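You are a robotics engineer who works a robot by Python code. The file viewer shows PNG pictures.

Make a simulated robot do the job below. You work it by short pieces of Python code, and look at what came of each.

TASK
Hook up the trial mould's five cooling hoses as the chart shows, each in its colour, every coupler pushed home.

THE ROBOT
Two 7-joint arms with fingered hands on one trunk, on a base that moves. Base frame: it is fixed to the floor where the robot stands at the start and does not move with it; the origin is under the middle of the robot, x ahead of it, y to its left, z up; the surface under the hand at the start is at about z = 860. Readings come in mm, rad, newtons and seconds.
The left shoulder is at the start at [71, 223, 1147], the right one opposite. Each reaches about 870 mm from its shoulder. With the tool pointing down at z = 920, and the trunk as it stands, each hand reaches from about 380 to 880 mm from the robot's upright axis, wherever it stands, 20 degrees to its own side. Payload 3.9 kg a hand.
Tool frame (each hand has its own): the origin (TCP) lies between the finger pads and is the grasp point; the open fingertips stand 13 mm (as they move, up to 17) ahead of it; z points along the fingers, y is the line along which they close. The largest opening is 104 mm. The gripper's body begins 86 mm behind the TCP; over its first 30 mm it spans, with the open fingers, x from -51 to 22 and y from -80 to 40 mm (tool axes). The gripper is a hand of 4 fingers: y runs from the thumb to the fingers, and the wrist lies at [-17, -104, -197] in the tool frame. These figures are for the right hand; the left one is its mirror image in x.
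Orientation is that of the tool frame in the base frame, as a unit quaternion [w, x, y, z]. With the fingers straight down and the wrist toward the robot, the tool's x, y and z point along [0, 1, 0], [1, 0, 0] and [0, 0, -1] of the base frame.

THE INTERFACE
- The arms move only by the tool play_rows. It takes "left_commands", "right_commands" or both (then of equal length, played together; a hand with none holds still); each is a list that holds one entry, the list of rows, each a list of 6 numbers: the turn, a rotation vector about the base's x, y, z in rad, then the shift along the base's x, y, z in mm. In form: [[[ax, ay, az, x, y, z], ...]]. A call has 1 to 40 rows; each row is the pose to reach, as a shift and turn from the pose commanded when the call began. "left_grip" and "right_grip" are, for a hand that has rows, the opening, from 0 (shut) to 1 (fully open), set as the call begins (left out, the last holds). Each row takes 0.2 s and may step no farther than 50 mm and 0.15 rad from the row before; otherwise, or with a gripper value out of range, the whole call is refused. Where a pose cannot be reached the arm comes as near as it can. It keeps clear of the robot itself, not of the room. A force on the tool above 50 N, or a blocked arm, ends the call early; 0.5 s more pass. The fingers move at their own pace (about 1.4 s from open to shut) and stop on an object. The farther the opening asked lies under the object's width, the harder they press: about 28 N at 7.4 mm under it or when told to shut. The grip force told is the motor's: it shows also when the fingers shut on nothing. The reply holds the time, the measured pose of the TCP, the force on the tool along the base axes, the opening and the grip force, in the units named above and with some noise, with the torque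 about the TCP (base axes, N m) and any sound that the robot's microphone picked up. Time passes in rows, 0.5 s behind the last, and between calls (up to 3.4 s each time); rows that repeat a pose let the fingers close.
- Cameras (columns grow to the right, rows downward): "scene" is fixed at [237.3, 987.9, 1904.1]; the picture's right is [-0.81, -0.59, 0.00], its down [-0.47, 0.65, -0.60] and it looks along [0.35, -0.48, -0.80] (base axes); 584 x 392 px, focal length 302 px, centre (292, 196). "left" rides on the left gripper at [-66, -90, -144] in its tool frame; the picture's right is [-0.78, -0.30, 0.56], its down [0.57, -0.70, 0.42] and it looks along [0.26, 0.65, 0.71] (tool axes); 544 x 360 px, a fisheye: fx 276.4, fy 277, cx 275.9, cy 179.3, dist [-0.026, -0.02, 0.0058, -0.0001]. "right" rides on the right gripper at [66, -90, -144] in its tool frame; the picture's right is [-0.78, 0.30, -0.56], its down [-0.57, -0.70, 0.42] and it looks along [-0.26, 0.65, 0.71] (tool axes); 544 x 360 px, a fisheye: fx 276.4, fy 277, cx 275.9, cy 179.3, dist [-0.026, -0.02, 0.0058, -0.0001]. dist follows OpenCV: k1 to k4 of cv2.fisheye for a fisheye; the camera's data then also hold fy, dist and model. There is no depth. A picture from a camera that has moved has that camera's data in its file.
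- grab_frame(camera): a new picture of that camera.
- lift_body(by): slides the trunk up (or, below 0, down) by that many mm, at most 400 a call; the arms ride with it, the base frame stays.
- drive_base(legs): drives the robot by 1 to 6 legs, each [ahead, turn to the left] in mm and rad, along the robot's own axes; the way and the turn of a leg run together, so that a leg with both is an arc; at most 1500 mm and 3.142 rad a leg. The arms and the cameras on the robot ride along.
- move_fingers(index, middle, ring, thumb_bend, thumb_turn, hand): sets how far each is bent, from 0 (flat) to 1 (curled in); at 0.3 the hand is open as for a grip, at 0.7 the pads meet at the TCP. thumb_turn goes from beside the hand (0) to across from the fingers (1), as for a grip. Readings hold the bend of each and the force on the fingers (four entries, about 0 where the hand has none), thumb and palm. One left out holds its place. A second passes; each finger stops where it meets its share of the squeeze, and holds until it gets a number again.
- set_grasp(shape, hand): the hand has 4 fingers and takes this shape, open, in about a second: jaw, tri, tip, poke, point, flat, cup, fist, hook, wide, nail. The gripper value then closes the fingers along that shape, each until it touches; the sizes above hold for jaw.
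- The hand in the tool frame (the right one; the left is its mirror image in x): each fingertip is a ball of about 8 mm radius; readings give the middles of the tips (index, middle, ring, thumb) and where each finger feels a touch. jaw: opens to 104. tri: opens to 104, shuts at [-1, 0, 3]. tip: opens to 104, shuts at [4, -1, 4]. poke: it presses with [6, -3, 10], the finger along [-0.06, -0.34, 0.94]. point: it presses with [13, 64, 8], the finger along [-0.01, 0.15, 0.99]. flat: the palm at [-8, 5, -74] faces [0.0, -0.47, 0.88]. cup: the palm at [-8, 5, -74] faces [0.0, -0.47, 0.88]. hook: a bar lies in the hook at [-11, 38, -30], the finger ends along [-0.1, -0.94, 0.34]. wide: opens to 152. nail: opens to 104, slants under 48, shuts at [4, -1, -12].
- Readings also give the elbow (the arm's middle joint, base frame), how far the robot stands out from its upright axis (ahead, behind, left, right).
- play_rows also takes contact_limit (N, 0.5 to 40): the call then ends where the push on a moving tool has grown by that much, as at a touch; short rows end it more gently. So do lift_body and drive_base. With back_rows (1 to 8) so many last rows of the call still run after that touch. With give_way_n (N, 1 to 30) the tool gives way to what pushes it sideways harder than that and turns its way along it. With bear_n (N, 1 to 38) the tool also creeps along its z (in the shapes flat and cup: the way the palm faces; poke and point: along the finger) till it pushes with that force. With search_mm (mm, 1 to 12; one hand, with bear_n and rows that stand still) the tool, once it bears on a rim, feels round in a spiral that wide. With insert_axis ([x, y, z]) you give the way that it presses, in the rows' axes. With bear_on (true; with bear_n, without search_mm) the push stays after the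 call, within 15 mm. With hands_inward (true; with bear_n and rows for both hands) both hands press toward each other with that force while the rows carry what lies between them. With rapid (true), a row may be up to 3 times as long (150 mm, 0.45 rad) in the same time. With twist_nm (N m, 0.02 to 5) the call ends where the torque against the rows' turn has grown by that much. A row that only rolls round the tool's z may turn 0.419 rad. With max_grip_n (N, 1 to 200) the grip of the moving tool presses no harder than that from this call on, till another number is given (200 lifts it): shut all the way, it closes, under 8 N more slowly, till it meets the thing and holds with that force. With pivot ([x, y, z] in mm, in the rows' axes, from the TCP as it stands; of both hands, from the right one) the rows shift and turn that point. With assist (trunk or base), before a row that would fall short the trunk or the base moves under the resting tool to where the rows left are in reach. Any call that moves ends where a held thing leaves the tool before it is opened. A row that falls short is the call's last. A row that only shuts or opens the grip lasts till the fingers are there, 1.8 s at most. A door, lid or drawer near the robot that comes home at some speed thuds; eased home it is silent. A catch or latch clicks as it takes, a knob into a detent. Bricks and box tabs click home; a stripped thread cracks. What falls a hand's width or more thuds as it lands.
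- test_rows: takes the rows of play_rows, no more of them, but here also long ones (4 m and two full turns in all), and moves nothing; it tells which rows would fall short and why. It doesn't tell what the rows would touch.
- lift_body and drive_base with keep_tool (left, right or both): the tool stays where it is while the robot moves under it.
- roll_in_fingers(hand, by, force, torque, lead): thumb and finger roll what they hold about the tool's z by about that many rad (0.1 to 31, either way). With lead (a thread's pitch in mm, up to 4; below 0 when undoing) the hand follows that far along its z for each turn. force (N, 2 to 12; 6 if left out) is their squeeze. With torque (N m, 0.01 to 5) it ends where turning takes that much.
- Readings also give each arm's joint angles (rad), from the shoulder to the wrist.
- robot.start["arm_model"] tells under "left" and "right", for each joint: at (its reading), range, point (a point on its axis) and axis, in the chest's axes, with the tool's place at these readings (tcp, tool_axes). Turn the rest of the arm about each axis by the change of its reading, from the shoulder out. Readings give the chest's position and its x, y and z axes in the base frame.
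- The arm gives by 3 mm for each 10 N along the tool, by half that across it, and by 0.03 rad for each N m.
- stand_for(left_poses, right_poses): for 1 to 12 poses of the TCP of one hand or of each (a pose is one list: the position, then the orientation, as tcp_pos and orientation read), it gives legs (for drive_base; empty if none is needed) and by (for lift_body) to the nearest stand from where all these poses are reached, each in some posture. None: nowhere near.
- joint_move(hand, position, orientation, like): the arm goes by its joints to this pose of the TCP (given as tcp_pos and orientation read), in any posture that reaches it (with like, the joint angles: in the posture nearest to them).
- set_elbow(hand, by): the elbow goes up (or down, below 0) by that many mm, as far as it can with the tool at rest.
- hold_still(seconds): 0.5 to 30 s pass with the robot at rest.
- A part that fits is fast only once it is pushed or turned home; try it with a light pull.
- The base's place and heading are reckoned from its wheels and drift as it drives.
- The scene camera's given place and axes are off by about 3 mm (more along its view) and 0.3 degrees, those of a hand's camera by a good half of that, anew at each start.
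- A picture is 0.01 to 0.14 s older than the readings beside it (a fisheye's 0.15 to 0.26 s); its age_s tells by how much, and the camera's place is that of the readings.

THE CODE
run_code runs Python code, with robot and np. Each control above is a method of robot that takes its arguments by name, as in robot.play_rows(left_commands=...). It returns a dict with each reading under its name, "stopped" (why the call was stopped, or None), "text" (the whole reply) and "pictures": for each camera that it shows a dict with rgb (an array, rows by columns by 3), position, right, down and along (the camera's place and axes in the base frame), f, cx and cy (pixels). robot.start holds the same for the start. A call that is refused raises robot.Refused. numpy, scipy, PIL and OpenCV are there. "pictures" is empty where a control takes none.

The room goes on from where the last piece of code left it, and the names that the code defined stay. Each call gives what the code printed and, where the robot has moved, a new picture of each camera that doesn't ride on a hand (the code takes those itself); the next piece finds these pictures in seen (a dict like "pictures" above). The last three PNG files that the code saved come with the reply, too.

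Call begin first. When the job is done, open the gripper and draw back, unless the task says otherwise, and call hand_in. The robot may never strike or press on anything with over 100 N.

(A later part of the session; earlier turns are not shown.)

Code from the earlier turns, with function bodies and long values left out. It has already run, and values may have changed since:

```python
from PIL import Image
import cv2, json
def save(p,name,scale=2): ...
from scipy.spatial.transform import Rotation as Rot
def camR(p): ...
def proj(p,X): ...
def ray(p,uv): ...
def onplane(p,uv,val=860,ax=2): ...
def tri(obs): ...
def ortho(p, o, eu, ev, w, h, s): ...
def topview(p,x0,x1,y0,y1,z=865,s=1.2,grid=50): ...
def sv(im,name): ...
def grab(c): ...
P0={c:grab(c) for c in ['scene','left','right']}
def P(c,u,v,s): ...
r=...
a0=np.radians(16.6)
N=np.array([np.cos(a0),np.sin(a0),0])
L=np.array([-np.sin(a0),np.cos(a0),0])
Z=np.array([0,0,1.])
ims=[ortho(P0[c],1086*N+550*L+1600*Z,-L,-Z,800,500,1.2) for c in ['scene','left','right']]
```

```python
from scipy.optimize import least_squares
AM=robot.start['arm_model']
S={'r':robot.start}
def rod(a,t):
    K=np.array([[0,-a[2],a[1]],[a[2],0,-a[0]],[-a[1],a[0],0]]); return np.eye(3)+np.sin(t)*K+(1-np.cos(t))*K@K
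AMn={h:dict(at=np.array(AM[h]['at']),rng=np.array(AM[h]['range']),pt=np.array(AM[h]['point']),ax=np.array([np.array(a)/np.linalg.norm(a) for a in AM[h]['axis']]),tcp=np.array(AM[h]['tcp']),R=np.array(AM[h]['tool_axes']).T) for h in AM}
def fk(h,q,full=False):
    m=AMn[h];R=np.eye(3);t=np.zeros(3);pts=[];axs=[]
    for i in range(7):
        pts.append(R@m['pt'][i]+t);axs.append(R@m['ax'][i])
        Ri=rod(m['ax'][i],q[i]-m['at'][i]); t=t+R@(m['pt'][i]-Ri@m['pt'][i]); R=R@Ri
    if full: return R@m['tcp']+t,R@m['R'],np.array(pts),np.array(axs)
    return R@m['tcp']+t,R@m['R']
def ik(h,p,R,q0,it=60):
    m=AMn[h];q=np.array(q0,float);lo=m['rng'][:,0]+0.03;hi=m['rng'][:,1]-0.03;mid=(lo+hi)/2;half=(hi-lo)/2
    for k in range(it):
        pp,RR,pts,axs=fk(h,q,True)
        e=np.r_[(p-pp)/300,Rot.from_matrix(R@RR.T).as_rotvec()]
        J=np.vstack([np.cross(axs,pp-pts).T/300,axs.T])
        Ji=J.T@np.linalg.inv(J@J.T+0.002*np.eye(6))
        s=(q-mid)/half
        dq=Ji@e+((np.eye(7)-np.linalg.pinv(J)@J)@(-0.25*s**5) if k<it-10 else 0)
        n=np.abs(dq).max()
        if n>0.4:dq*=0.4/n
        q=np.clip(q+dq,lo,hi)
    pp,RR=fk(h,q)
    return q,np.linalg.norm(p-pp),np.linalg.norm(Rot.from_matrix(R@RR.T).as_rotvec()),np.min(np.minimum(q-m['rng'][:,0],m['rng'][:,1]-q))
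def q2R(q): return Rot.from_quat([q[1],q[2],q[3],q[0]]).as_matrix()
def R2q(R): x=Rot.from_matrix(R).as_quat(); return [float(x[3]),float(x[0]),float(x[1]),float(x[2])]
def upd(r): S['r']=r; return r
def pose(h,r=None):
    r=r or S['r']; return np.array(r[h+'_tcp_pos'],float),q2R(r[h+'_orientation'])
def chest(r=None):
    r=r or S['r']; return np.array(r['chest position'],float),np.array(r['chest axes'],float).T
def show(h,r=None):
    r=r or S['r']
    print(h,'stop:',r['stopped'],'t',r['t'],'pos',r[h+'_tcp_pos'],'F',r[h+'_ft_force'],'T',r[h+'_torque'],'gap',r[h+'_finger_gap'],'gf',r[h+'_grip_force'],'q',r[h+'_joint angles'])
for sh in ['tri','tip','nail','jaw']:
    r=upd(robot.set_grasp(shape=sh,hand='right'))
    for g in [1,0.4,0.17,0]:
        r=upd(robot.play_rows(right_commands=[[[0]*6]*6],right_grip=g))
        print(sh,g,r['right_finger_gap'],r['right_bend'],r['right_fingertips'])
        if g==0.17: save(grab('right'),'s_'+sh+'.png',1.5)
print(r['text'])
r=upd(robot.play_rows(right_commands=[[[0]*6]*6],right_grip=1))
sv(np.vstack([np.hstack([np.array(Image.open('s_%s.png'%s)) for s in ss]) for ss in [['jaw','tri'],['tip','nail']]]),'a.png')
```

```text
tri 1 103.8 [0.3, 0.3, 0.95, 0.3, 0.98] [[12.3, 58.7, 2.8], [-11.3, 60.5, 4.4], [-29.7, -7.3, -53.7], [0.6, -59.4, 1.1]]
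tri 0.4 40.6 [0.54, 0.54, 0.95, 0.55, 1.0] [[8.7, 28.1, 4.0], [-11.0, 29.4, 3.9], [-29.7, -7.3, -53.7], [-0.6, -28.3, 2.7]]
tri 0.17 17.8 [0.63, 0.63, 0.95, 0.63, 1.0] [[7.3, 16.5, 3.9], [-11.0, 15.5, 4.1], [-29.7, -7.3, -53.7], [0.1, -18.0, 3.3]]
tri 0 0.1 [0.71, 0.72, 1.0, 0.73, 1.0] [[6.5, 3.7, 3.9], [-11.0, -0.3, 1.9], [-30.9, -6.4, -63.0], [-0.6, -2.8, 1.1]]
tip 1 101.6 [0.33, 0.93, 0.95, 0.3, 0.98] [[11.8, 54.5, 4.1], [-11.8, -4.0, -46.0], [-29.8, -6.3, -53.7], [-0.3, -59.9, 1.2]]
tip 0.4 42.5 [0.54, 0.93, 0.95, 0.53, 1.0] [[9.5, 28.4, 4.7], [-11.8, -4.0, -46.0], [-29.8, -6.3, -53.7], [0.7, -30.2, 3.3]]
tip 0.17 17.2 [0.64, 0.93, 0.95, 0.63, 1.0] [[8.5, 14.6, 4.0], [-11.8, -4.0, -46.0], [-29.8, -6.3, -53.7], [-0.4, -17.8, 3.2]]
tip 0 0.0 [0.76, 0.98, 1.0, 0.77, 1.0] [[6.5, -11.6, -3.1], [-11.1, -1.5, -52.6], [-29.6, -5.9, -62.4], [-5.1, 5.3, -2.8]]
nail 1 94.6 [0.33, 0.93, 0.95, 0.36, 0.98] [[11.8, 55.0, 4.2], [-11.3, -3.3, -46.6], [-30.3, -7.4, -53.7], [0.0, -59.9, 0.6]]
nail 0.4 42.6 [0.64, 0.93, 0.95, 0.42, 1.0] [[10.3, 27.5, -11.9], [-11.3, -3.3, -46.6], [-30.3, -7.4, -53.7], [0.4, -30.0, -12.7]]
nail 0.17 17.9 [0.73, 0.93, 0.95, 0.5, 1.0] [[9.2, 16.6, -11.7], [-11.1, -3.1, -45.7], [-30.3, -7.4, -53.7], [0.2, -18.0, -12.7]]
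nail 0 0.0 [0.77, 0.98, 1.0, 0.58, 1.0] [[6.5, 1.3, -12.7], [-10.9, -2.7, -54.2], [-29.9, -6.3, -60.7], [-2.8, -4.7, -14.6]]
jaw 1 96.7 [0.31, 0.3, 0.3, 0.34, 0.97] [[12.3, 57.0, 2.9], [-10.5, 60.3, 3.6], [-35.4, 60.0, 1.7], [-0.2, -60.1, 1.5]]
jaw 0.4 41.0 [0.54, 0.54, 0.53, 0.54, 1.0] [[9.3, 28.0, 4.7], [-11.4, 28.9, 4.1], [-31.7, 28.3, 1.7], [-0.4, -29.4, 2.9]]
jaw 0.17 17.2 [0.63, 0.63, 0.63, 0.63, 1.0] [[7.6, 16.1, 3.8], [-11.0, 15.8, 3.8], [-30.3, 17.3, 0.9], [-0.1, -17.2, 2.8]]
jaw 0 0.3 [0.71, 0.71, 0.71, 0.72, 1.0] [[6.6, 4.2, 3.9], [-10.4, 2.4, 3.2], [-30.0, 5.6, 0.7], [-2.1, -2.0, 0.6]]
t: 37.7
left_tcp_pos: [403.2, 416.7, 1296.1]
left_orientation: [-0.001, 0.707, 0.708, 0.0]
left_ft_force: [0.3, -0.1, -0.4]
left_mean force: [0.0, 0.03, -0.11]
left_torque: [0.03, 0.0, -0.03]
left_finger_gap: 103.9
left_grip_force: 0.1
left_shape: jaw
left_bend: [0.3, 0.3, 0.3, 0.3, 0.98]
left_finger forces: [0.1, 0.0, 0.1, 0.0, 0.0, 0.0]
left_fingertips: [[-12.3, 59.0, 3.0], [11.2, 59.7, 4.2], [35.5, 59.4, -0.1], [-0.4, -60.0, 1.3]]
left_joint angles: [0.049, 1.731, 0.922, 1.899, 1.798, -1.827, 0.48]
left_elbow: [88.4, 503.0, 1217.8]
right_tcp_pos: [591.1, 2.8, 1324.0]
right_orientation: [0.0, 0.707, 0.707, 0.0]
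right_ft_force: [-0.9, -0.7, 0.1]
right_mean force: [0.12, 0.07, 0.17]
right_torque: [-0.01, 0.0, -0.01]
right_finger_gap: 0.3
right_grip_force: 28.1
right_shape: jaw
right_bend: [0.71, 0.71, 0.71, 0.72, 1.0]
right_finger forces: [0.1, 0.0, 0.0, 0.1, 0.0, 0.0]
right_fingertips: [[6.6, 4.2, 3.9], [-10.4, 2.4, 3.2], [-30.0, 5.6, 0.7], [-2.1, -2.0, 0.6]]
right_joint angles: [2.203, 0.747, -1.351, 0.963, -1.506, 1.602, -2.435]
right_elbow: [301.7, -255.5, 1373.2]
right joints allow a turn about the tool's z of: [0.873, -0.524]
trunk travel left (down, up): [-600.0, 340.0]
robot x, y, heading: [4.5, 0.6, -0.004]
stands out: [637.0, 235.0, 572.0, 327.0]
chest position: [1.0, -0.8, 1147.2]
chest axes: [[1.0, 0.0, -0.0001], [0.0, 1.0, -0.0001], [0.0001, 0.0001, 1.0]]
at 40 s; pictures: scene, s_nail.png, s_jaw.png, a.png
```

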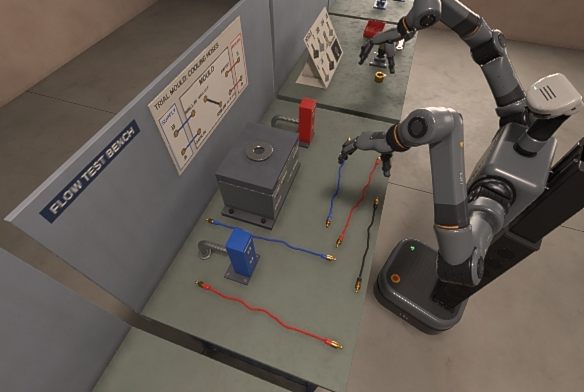

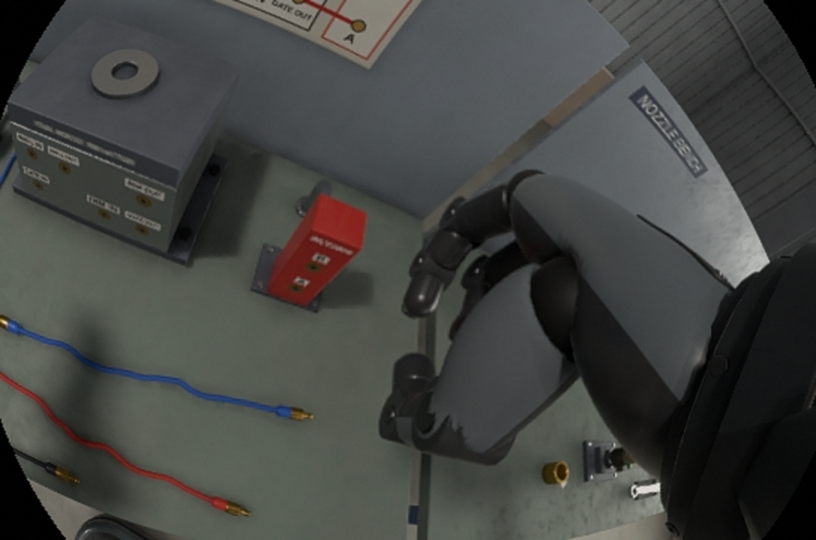

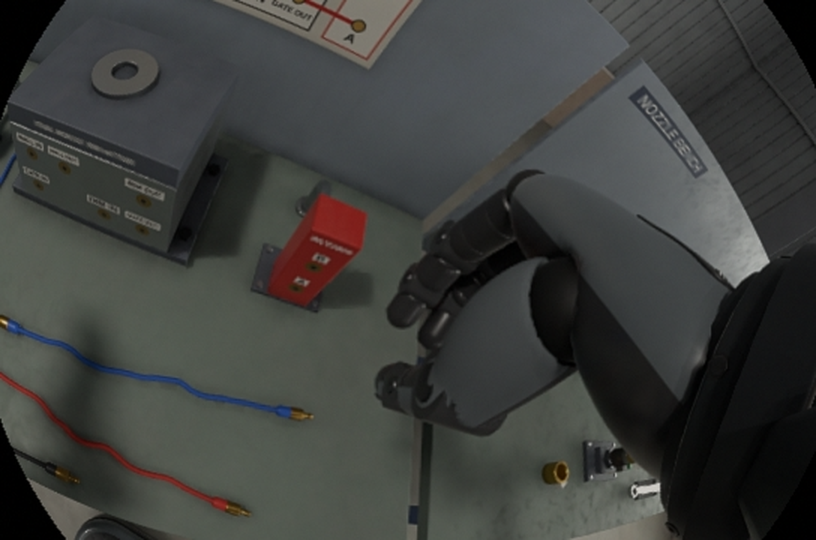

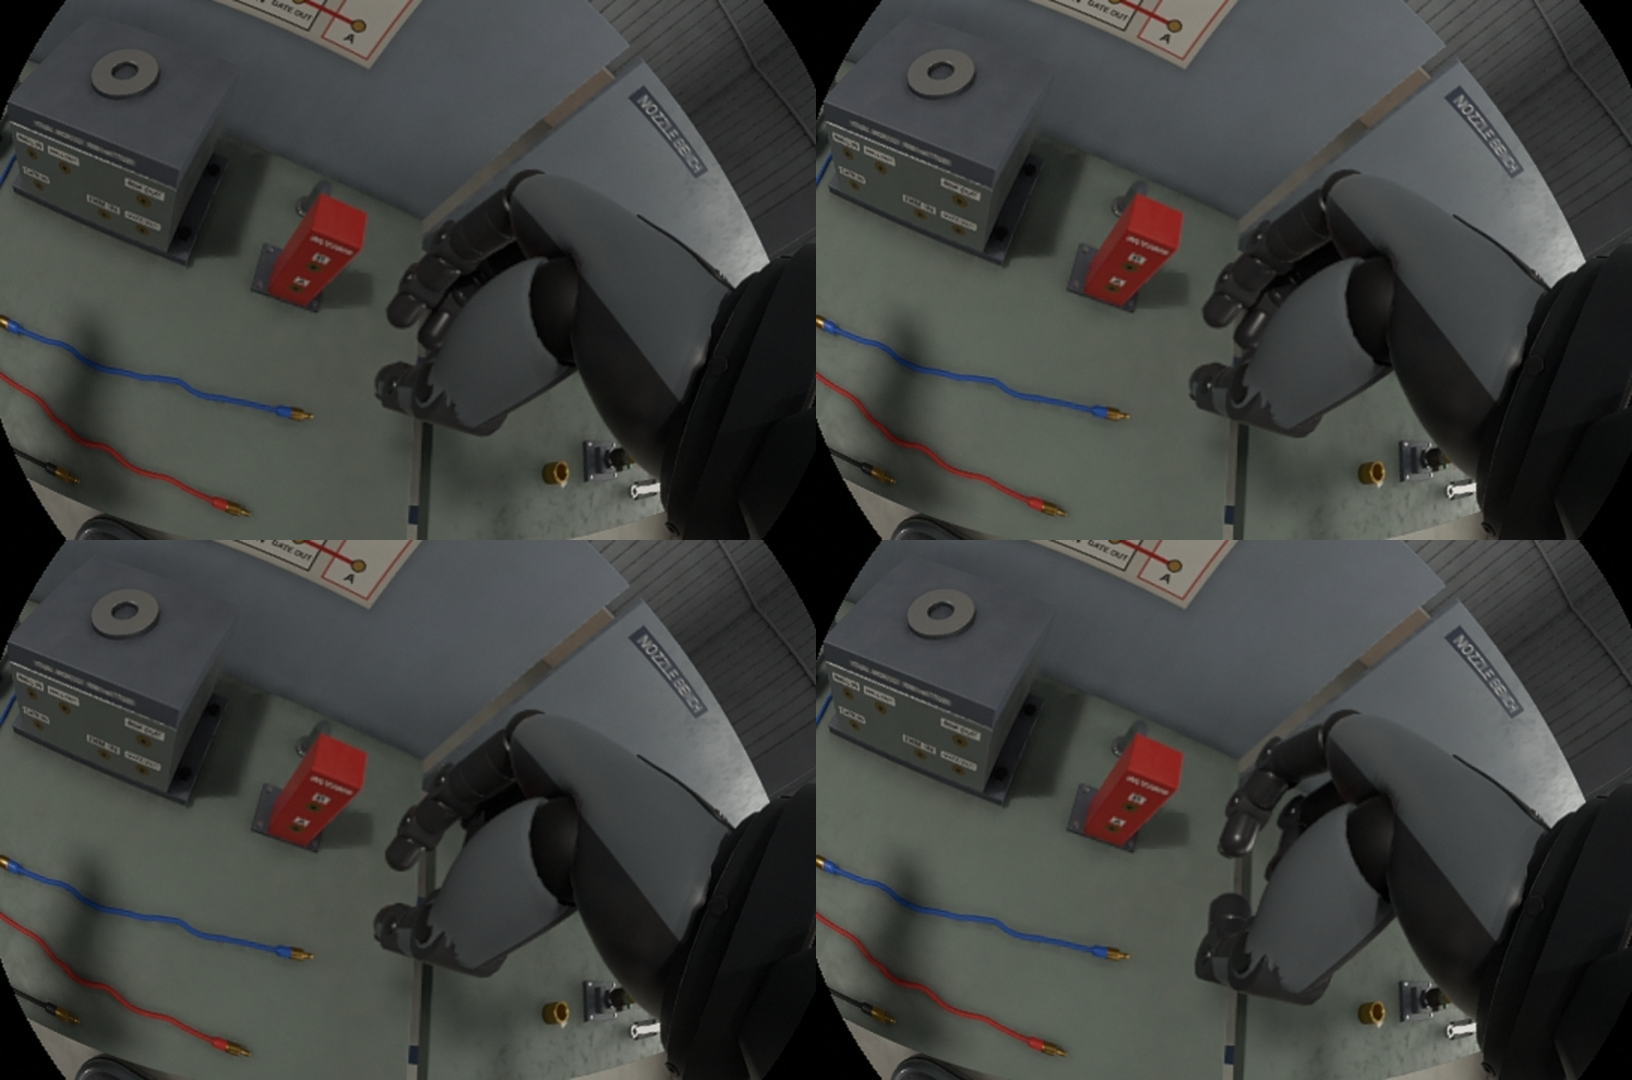

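```python
def crop(p,c,half=60,s=8,marks=()):
    c=np.asarray(c,float)
    if len(c)==3: c=proj(p,c)
    M=np.array([[s,0,-(c[0]-half)*s],[0,s,-(c[1]-half)*s]],float)
    im=cv2.warpAffine(np.asarray(p['rgb']).astype(np.uint8),M,(int(2*half*s),int(2*half*s)),flags=cv2.INTER_CUBIC)
    for X in marks:
        uv=proj(p,X); q=M@np.r_[uv,1]; cv2.drawMarker(im,(int(round(q[0])),int(round(q[1]))),(0,255,0),cv2.MARKER_CROSS,12,1)
    return im
def gam(im,g=0.65): return (255*(im/255.)**g).astype(np.uint8)
p=grab('scene')
sv(gam(np.hstack([crop(p,P0['right']['position'],50,8,[P0['right']['position']]),crop(p,P0['left']['position'],50,8,[P0['left']['position']])])),'a.png')
```

```text
at 40 s; pictures: a.png
```

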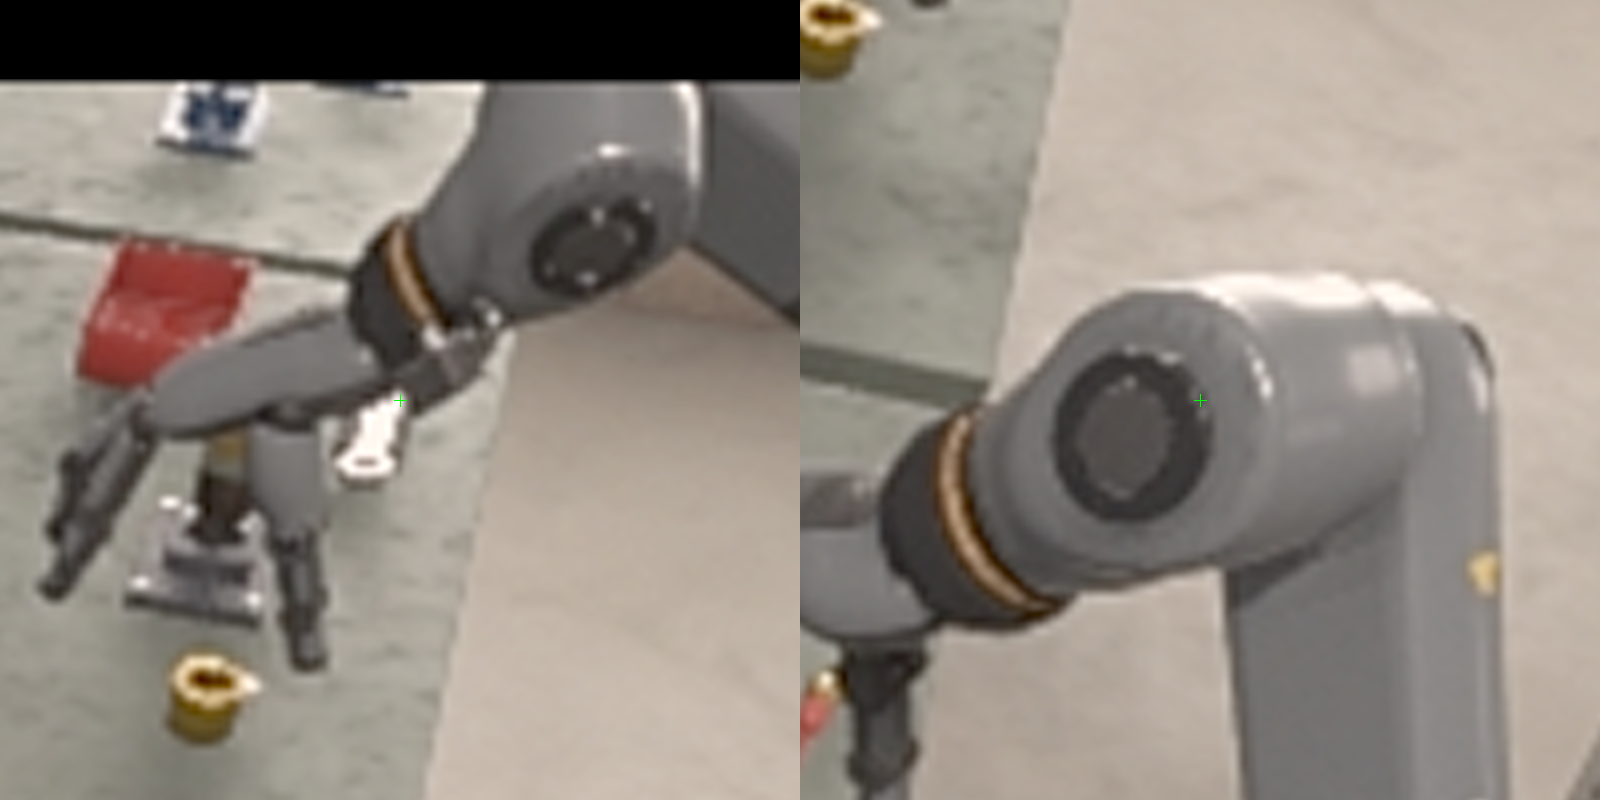

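```python
a0=np.radians(17.3)
N=np.array([np.cos(a0),np.sin(a0),0]);L=np.array([-np.sin(a0),np.cos(a0),0])
def W(u,v,z): return u*N+v*L+z*Z
def B(X): X=np.asarray(X,float); return np.stack([X@N,X@L,X@Z],-1)
print(B([[684.5,473.7,921],[746.7,274,921],[822,32,925]]))
def base(): return np.array(S['r']['robot x, y, heading'],float)
def wrap(a): return (a+np.pi)%(2*np.pi)-np.pi
tgt=W(20,144,0); b=base(); d=tgt[:2]-b[:2]; ang=np.arctan2(d[1],d[0]); print(d,ang)
# back off a little, then come in at a slant
b1=b[:2]-120*np.array([np.cos(b[2]),np.sin(b[2])]); d=tgt[:2]-b1; ang=np.arctan2(d[1],d[0])
legs=[[-120,0],[0,float(wrap(ang-b[2]))],[float(np.linalg.norm(d)),0],[0,float(wrap(a0-ang))]]
print(legs)
r=upd(robot.drive_base(legs=legs)); print(r['text'])
save(grab('left'),'a.png');save(grab('right'),'b.png')
```

```text
[[ 794.4    248.717  921.   ]
 [ 794.401   39.555  921.   ]
 [ 794.329 -213.89   925.   ]]
[-28.227 142.833] 1.7659030416805013
[[-120, 0], [0, 1.0021695641013455], [169.37101950957398, 0], [0, -0.6962276035063271]]
t: 46.8
left_tcp_pos: [242.3, 659.9, 1295.0]
left_orientation: [0.0, 0.595, 0.804, -0.001]
left_ft_force: [-0.3, 0.0, -0.5]
left_torque: [0.0, -0.01, 0.01]
left_finger_gap: 103.9
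left_grip_force: 0.1
left_shape: jaw
left_bend: [0.3, 0.3, 0.3, 0.3, 0.98]
left_finger forces: [0.0, 0.0, 0.0, 0.0, 0.1, 0.0]
left_fingertips: [[-12.3, 59.0, 3.0], [11.2, 59.7, 4.2], [35.5, 59.4, -0.1], [-0.4, -60.0, 1.3]]
left_joint angles: [0.051, 1.731, 0.918, 1.899, 1.798, -1.826, 0.48]
left_elbow: [-84.6, 649.8, 1220.0]
right_tcp_pos: [539.9, 318.5, 1324.0]
right_orientation: [-0.001, 0.595, 0.804, 0.0]
right_ft_force: [-0.1, 0.9, 1.2]
right_torque: [0.0, 0.02, 0.01]
right_finger_gap: 102.1
right_grip_force: 0.0
right_shape: jaw
right_bend: [0.32, 0.3, 0.3, 0.3, 0.98]
right_finger forces: [0.1, 0.0, 0.0, 0.0, 0.0, 0.0]
right_fingertips: [[11.8, 54.7, 4.0], [-10.8, 59.8, 3.6], [-35.1, 60.0, -0.2], [0.1, -60.2, 1.9]]
right_joint angles: [2.203, 0.744, -1.351, 0.96, -1.508, 1.604, -2.436]
right_elbow: [342.4, -18.6, 1366.2]
trunk travel left (down, up): [-600.0, 340.0]
robot x, y, heading: [-21.8, 138.4, 0.301]
stands out: [668.0, 235.0, 573.0, 325.0]
chest position: [-23.3, 143.2, 1147.7]
chest axes: [[0.9566, 0.2914, 0.0], [-0.2914, 0.9566, -0.001], [-0.0003, 0.0009, 1.0]]
at 47 s; pictures: scene, a.png, b.png
```

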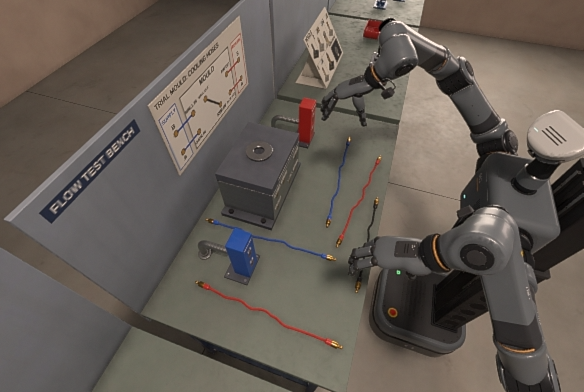

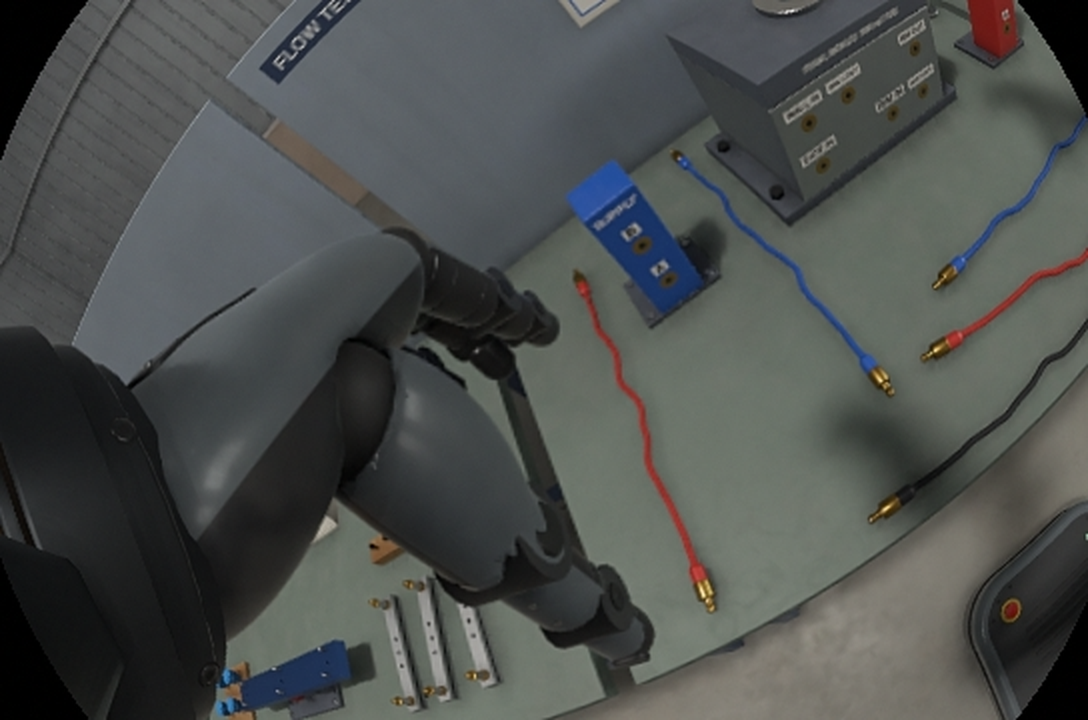

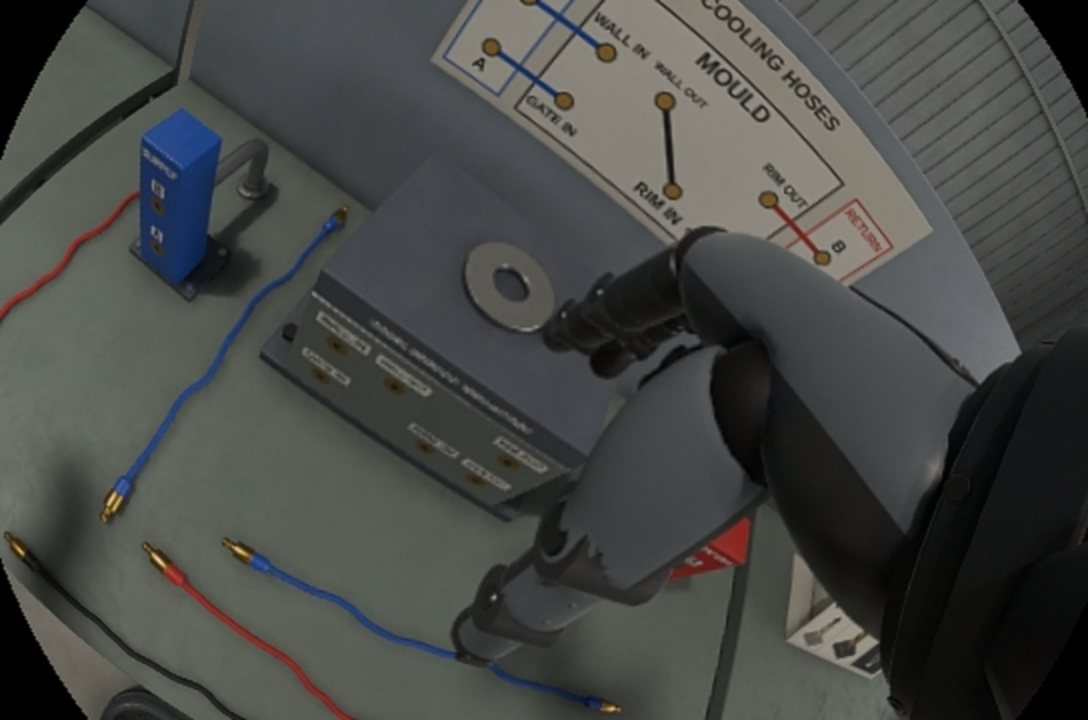

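```python
def unit(v): v=np.asarray(v,float); return v/np.linalg.norm(v)
def dirb(deg): return np.cos(np.radians(deg))*N+np.sin(np.radians(deg))*L
def GR(h,d,phi=0,roll=0):
    # tool orientation: nose (index side) along d, tilt phi; roll>0 brings the wrist toward the top
    if np.isscalar(d): d=dirb(d)
    f=np.radians(phi); x=d*np.cos(f)+Z*np.sin(f); z=d*np.sin(f)-Z*np.cos(f)
    if h=='left': x=-x
    R=np.array([x,np.cross(z,x),z]).T
    return rod(d,np.radians(roll)*(1 if h=='right' else -1))@R
def mkrows(h,wps,step=30,astep=0.12,start=None):
    p0,R0=start or pose(h); pp,RR=p0,R0; rows=[]
    for p,R in wps:
        p=pp if p is None else np.asarray(p,float); R=RR if R is None else R
        rv=Rot.from_matrix(R@RR.T).as_rotvec()
        n=int(max(1,np.ceil(np.linalg.norm(p-pp)/step),np.ceil(np.linalg.norm(rv)/astep)))
        for i in range(1,n+1):
            Ri=Rot.from_rotvec(rv*i/n).as_matrix()@RR; pi=pp+(p-pp)*i/n
            rows.append((pi,Ri))
        pp,RR=p,R
    return rows
def rel(rows,p0,R0): return [[float(x) for x in np.r_[Rot.from_matrix(R@R0.T).as_rotvec(),p-p0]] for p,R in rows]
def go(h,wps,step=30,astep=0.12,grip=None,hold=1,quiet=False,**kw):
    if isinstance(wps,tuple): wps=[wps]
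    rows=mkrows(h,wps,step,astep); rows+= [rows[-1]]*hold
    while rows:
        p0,R0=pose(h); n=0
        while n<min(40,len(rows)) and np.linalg.norm(Rot.from_matrix(rows[n][1]@R0.T).as_rotvec())<2.8: n+=1
        a={h+'_commands':[rel(rows[:n],p0,R0)]}; last=rows[n-1]; rows=rows[n:]
        if grip is not None: a[h+'_grip']=grip
        r=upd(robot.play_rows(**a,**kw))
        p,R=pose(h); e=np.linalg.norm(p-last[0]); ea=np.degrees(np.linalg.norm(Rot.from_matrix(R@last[1].T).as_rotvec()))
        if r['stopped'] or e>8 or ea>4: 
            print('!!',r['stopped'],'err',round(e,1),round(ea,1),'left rows',len(rows)); break
    if not quiet: st(h)
    extra(r)
    return r
KEYS=('t:','left_','right_','trunk travel','robot x','stands out','chest ','left joints allow','right joints allow')
def extra(r):
    for l in r['text'].split('\n'):
        if not l.startswith(KEYS): print('  >>',l)
def st(h):
    r=S['r'];p,R=pose(h)
    print(h,'t',r['t'],'uvz',B(p).round(1),'F',B(r.get(h+'_mean force',r[h+'_ft_force'])).round(1),'gap',r[h+'_finger_gap'],'gf',r[h+'_grip_force'],'ff',r[h+'_finger forces'],'q',np.round(r[h+'_joint angles'],2),'elb',B(r[h+'_elbow']).round(0))
def test(h,wps):
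    if isinstance(wps,tuple): wps=[wps]
    p0,R0=pose(h); rows=mkrows(h,wps,150,0.5)
    r=robot.test_rows(**{h+'_commands':[rel(rows,p0,R0)]}); print(r['text'] if isinstance(r,dict) else r); return r
def btop(p,u0,u1,v0,v1,z=868,s=1.2,grid=50):
    im=ortho(p,W(u1,v1,z),-L,-N,v1-v0,u1-u0,s).copy()
    return gridit(im,u0,u1,v0,v1,s,grid)
def bface(p,z0,z1,v0,v1,u=794,s=4,grid=10):
    im=ortho(p,W(u,v1,z1),-L,-Z,v1-v0,z1-z0,s).copy()
    return gridit(im,z0,z1,v0,v1,s,grid)
def gridit(im,x0,x1,y0,y1,s,grid):
    if not grid: return im
    ov=im.copy(); xs=range(int(np.ceil(x0/grid))*grid,int(x1)+1,grid); ys=range(int(np.ceil(y0/grid))*grid,int(y1)+1,grid)
    for x in xs: v=int(round((x1-x)*s)); cv2.line(ov,(0,v),(im.shape[1],v),(255,255,255),1)
    for y in ys: u=int(round((y1-y)*s)); cv2.line(ov,(u,0),(u,im.shape[0]),(255,255,255),1)
    im=cv2.addWeighted(im,0.82,ov,0.18,0)
    for x in xs: cv2.putText(im,str(x),(2,int((x1-x)*s)-2),0,0.42,(255,255,0),1)
    for y in ys: cv2.putText(im,str(y),(int((y1-y)*s)+2,12),0,0.42,(255,255,0),1)
    return im
test('right',(W(592,170,960),GR('right',90,15)))
r=go('right',[(W(592,170,1100),GR('right',90,15)),(W(592,170,940),None)])
p1=grab('right'); save(p1,'a.png'); sv(btop(p1,530,660,130,290,868,7,10),'b.png')
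```

```text
every row is in reach
right fingertips at the last pose, as now bent (base frame): [[565.0, 366.0, 959.0], [576.0, 346.0, 954.0], [583.0, 323.0, 951.0], [459.0, 320.0, 959.0]]
right t 50.2 uvz [594.5 168.3 939.6] F [-1.1 -0.4 -0.7] gap 102.1 gf 0.1 ff [0.0, 0.0, 0.0, 0.1, 0.0, 0.0] q [ 1.63  0.89 -1.53  1.72 -1.98  0.93 -1.68] elb [ 366. -202. 1224.]
at 50 s; pictures: scene, a.png, b.png
```

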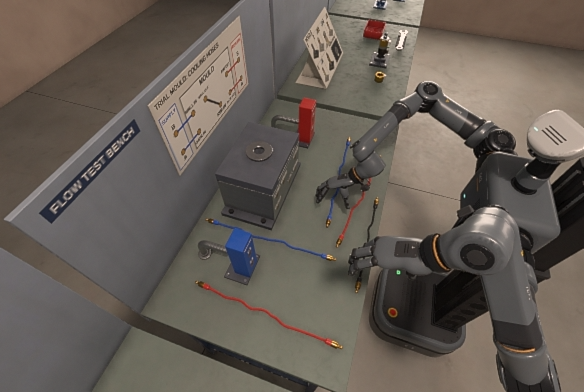

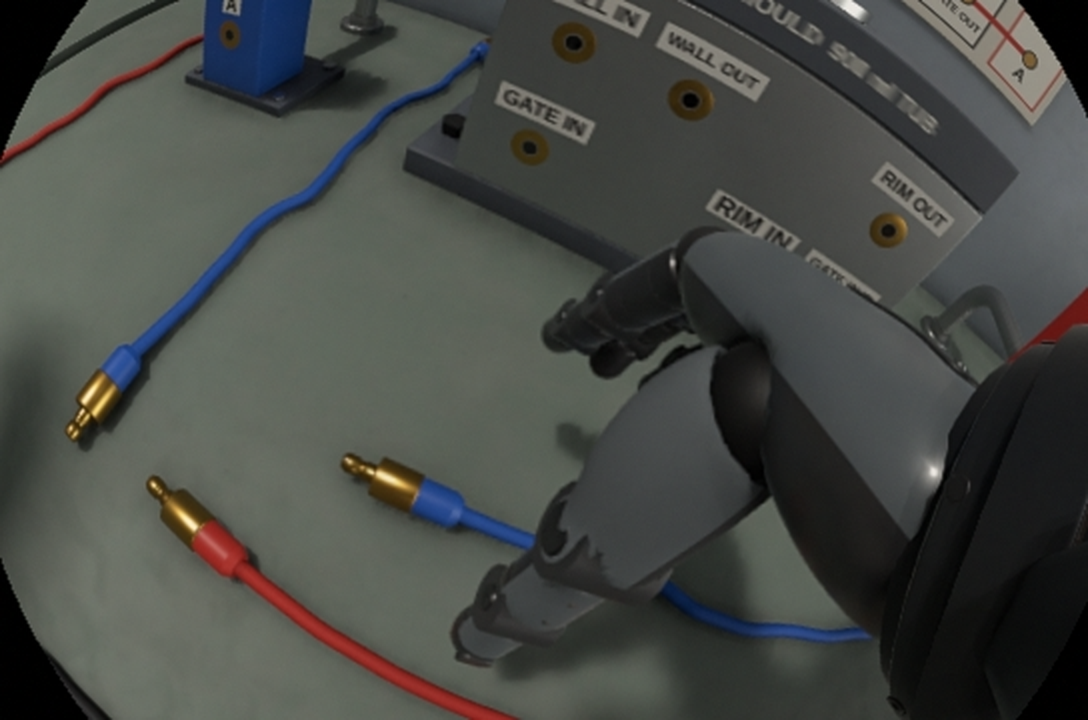

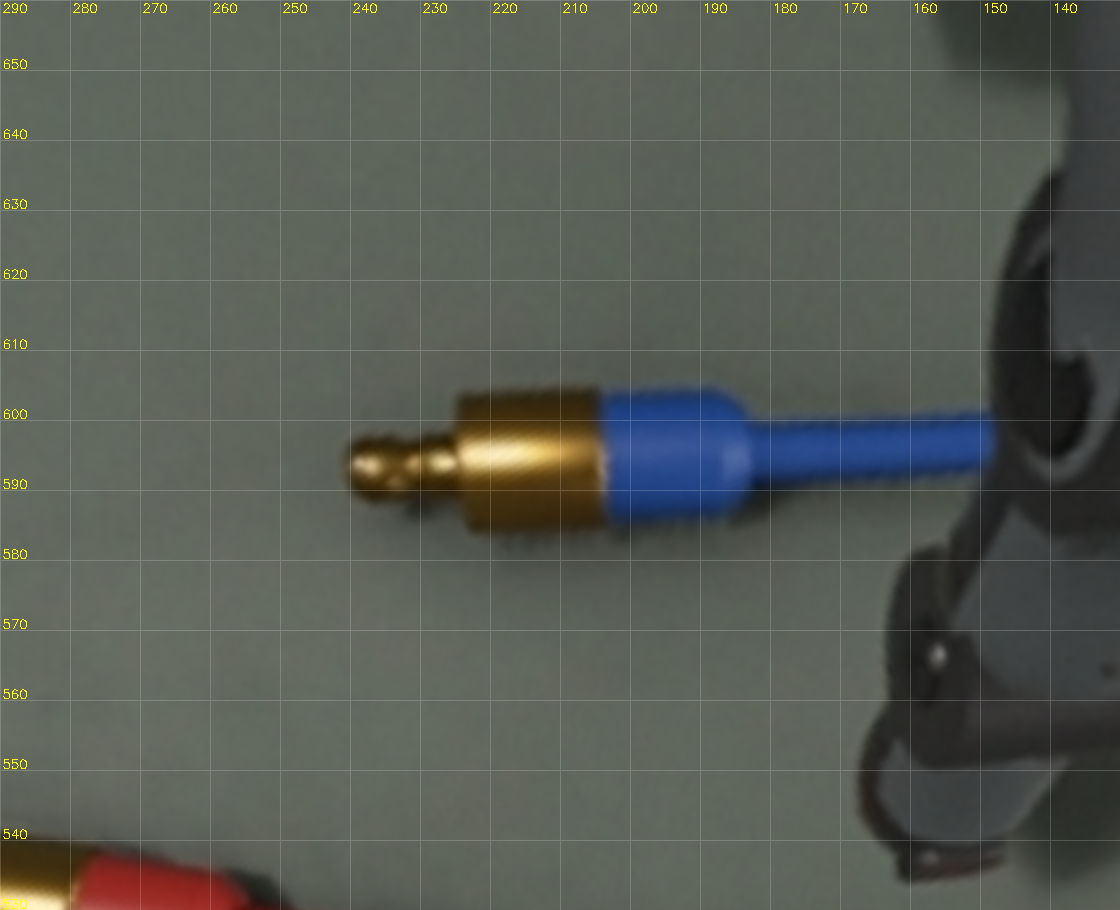

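```python
print(B(p1['position']))
test('left',(W(480,420,1080),GR('left',-130,25)))
r=go('left',(W(480,420,1080),GR('left',-130,25)))
pl=grab('left'); print(B(pl['position'])); save(pl,'a.png')
def toolplane(p,h,o,eu,ev,w,hh,s):
    t,R=pose(h); return ortho(p,t+R@np.array(o,float),R@np.array(eu,float),R@np.array(ev,float),w,hh,s)
im=toolplane(pl,'right',[150,-100,-270],[-1,0,0],[0,0,1],250,300,3)
sv(gridit(gam(im).copy(),-30,270,-100,150,3,20),'b.png')
```

```text
[ 504.189  193.626 1095.8  ]
every row is in reach
left fingertips at the last pose, as now bent (base frame): [[383.0, 509.0, 1083.0], [392.0, 527.0, 1073.0], [401.0, 549.0, 1066.0], [278.0, 566.0, 1080.0]]
left t 52.6 uvz [ 480.   418.5 1080.7] F [-0.1 -0.4  0.5] gap 103.9 gf 0.1 ff [0.0, 0.1, 0.1, 0.0, 0.0, 0.1] q [ 0.17  1.5   0.25  2.02  2.15 -1.36  0.03] elb [ 143.  652. 1141.]
[ 411.288  478.123 1239.4  ]
at 53 s; pictures: scene, a.png, b.png
```

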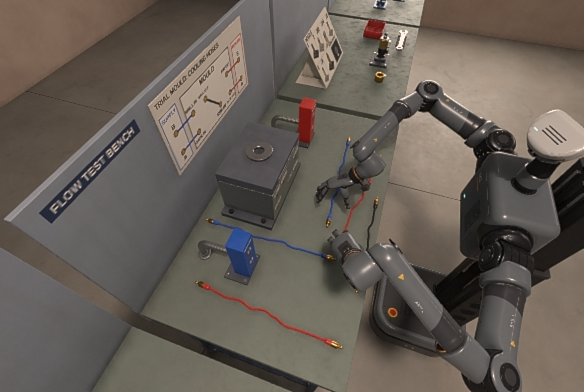

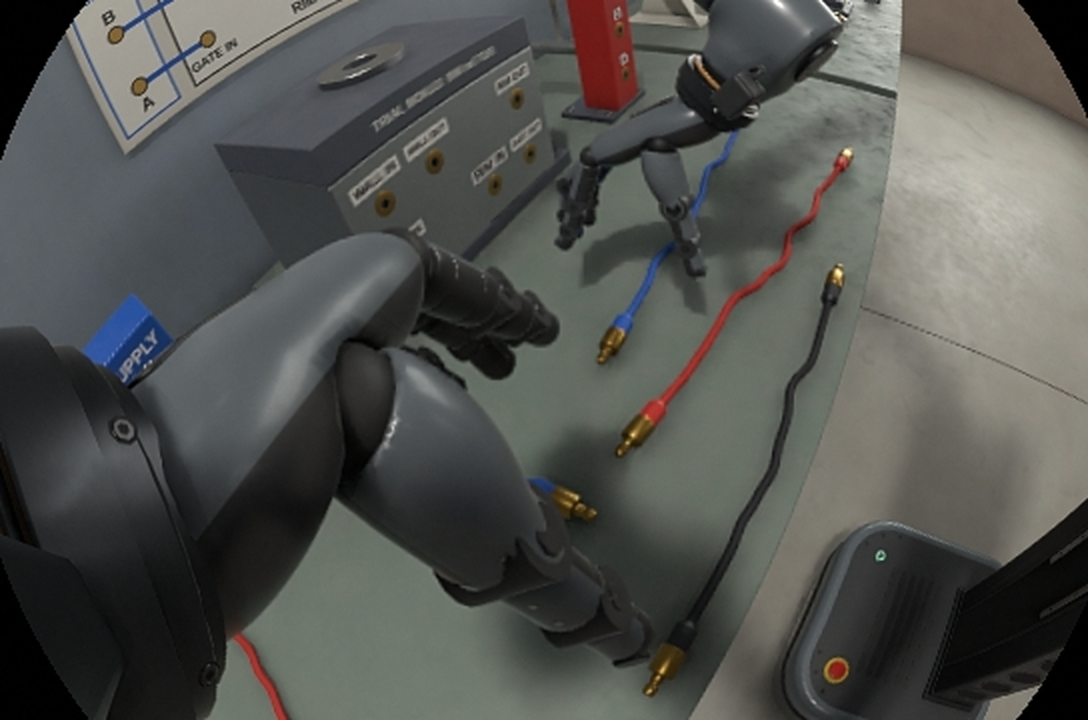

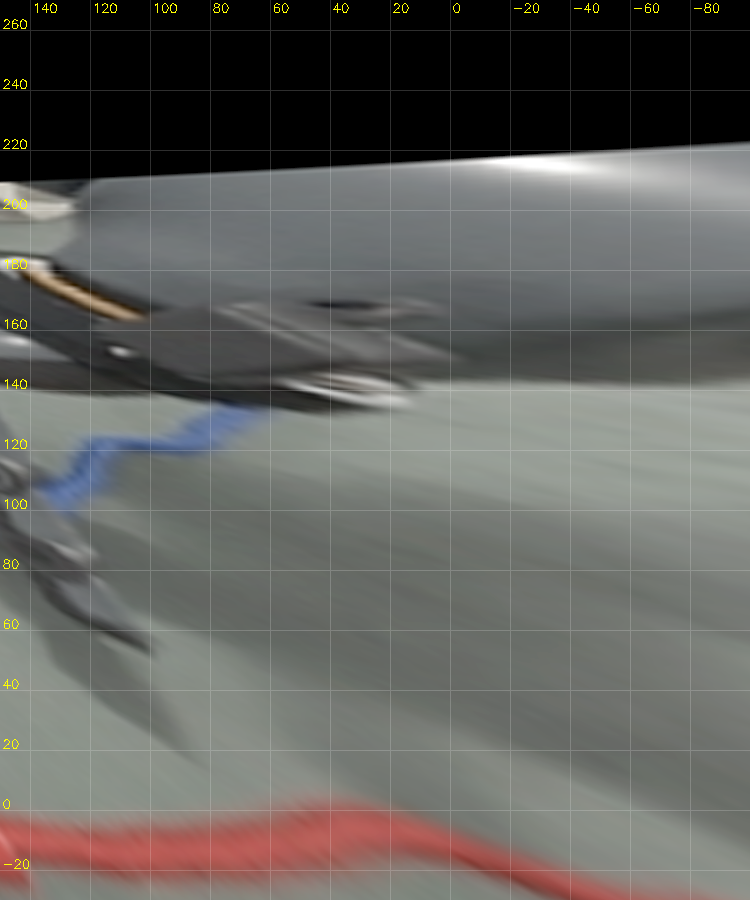

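```python
r=upd(robot.set_grasp(shape='tri',hand='right'))
r=upd(robot.set_grasp(shape='tri',hand='left'))
def tips(h):
    p,R=pose(h); return B(p+np.array(S['r'][h+'_fingertips'])@R.T)
Rg=GR('right',92,25,0)
r=go('right',(W(595,202,900),Rg),grip=0.42,hold=5)
r=go('right',(W(595,202,900),Rg),hold=2)
p2=grab('right'); save(p2,'a.png'); sv(btop(p2,530,660,130,290,870,7,10),'b.png')
print(tips('right'))
```

```text
right t 56.2 uvz [593.9 201.8 900.9] F [ 0.3  0.2 -0. ] gap 43.1 gf 0.1 ff [0.0, 0.0, 0.0, 0.0, 0.1, 0.1] q [ 1.52  0.84 -1.54  1.69 -2.09  0.73 -1.57] elb [ 372. -199. 1194.]
right t 56.9 uvz [595.3 202.  899.2] F [-0.3 -0.2  0.1] gap 43.0 gf 0.0 ff [0.0, 0.0, 0.0, 0.0, 0.0, 0.0] q [ 1.52  0.83 -1.54  1.67 -2.08  0.73 -1.58] elb [ 372. -200. 1191.]
[[624.101 213.865 899.016]
 [625.305 195.697 891.191]
 [590.486 151.481 935.244]
 [564.563 202.236 896.777]]
at 57 s; pictures: scene, a.png, b.png
```

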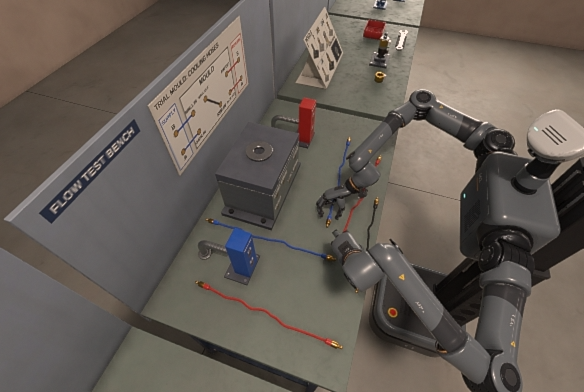

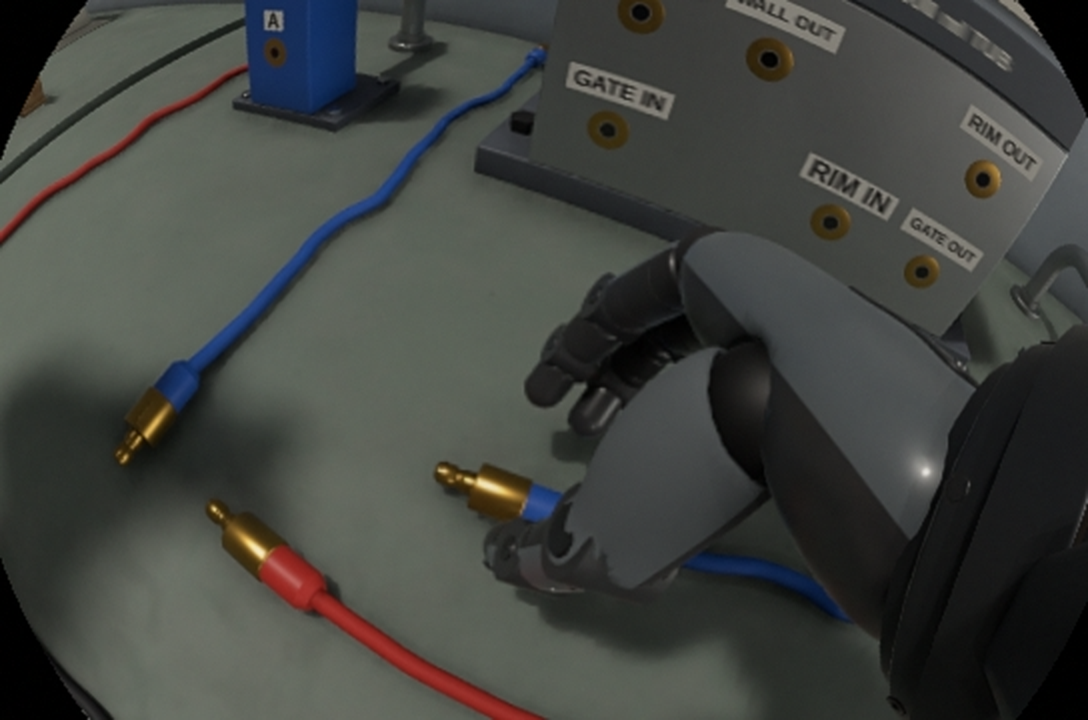

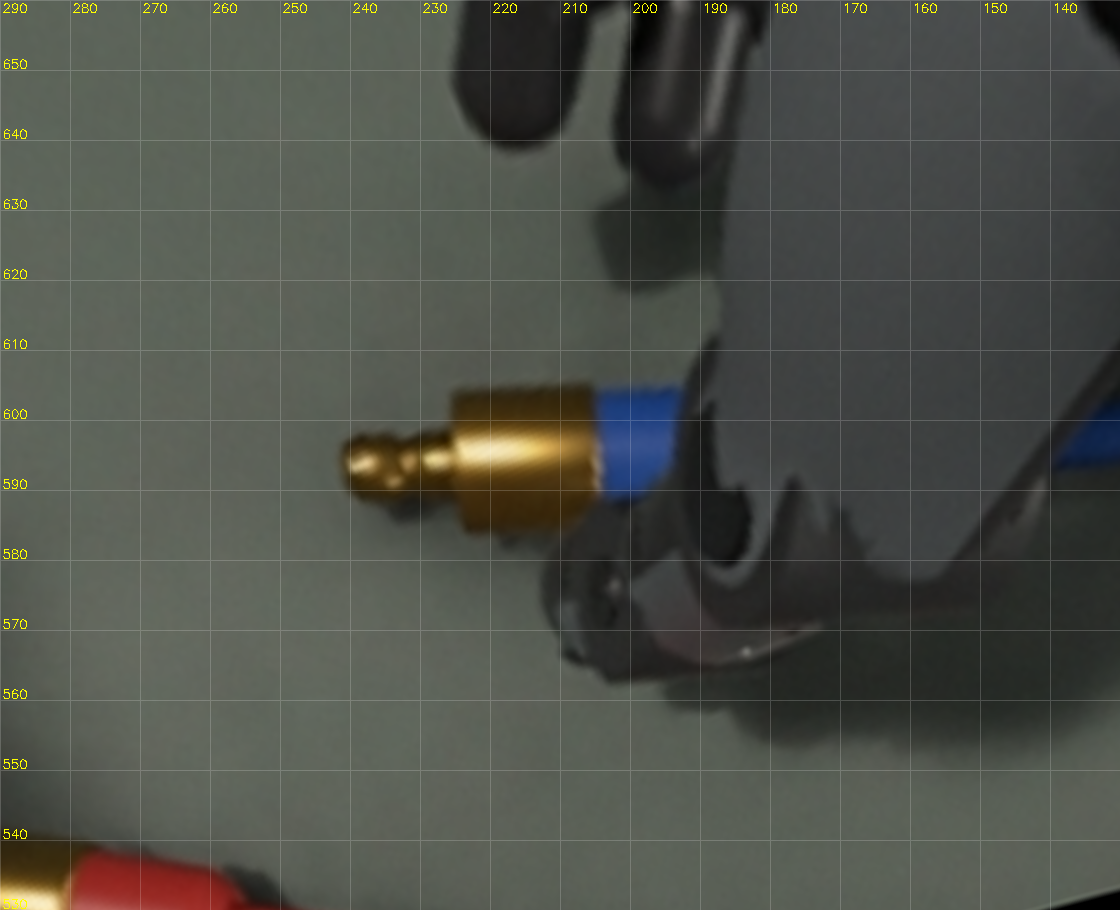

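```python
r=go('right',(W(595,200,868),Rg),step=2,contact_limit=2.0,hold=0)
print(tips('right')); 
r=upd(robot.hold_still(seconds=0.5)); st('right'); print(tips('right')); print(r['text'])
```

```text
!! stopped in row 13 (right hand): the force on the tool changed by as much as was asked; the commanded pose now lies on the row's line, as far along as the tool got err 10.6 0.2 left rows 0
right t 60.1 uvz [594.8 201.3 878.5] F [-0.1 -0.7  2.1] gap 43.0 gf 0.1 ff [0.0, 1.7, 0.1, 0.0, 0.1, 0.0] q [ 1.49  0.81 -1.55  1.66 -2.13  0.71 -1.55] elb [ 376. -193. 1178.]
  >> stopped in row 13 (right hand): the force on the tool changed by as much as was asked; the commanded pose now lies on the row's line, as far along as the tool got
[[623.584 213.173 878.39 ]
 [624.798 195.002 870.575]
 [589.832 150.822 914.549]
 [564.046 201.579 875.993]]
right t 60.6 uvz [594.7 201.4 878.6] F [ 0.6 -0.7  2.3] gap 43.0 gf 0.1 ff [0.0, 1.9, 0.0, 0.0, 0.1, 0.0] q [ 1.49  0.81 -1.55  1.66 -2.13  0.71 -1.55] elb [ 376. -193. 1178.]
[[623.489 213.203 878.49 ]
 [624.703 195.032 870.675]
 [589.737 150.852 914.649]
 [563.95  201.608 876.093]]
t: 60.6
left_tcp_pos: [333.5, 542.5, 1080.7]
left_orientation: [0.119, 0.812, 0.542, -0.18]
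left_ft_force: [0.1, -0.1, -0.1]
left_mean force: [0.18, -0.23, 0.0]
left_torque: [0.0, 0.0, 0.01]
left_finger_gap: 103.9
left_grip_force: 0.1
left_shape: tri
left_bend: [0.3, 0.3, 0.95, 0.3, 0.98]
left_finger forces: [0.0, 0.0, 0.1, 0.0, 0.1, 0.1]
left_fingertips: [[-12.3, 59.0, 3.0], [11.2, 59.7, 4.2], [30.4, -5.9, -53.6], [-0.4, -60.0, 1.3]]
left_joint angles: [0.169, 1.496, 0.251, 2.025, 2.15, -1.36, 0.028]
left_elbow: [-57.7, 664.9, 1141.0]
right_tcp_pos: [507.9, 369.1, 878.6]
right_orientation: [-0.177, 0.565, 0.796, 0.124]
right_ft_force: [1.5, -0.5, 2.3]
right_mean force: [0.78, -0.5, 2.26]
right_torque: [-0.02, -0.13, 0.0]
right_finger_gap: 43.0
right_grip_force: 0.1
right_shape: tri
right_bend: [0.53, 0.53, 0.95, 0.54, 1.0]
right_finger forces: [0.0, 1.9, 0.0, 0.0, 0.1, 0.0]
right_fingertips: [[9.8, 29.2, 4.6], [-10.0, 29.8, 4.0], [-30.4, -6.8, -53.9], [0.1, -30.7, 2.9]]
right_touch: [-, [-15.8, 28.0, 12.7], -, -]
right_joint angles: [1.487, 0.81, -1.552, 1.656, -2.135, 0.709, -1.552]
right_elbow: [416.1, -72.9, 1178.0]
trunk travel left (down, up): [-601.0, 339.0]
robot x, y, heading: [-21.8, 138.4, 0.303]
stands out: [641.0, 235.0, 578.0, 407.0]
chest position: [-21.8, 141.8, 1148.4]
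chest axes: [[0.9565, 0.2916, 0.0], [-0.2916, 0.9565, 0.0], [0.0, 0.0, 1.0]]
at 61 s; pictures: scene
```

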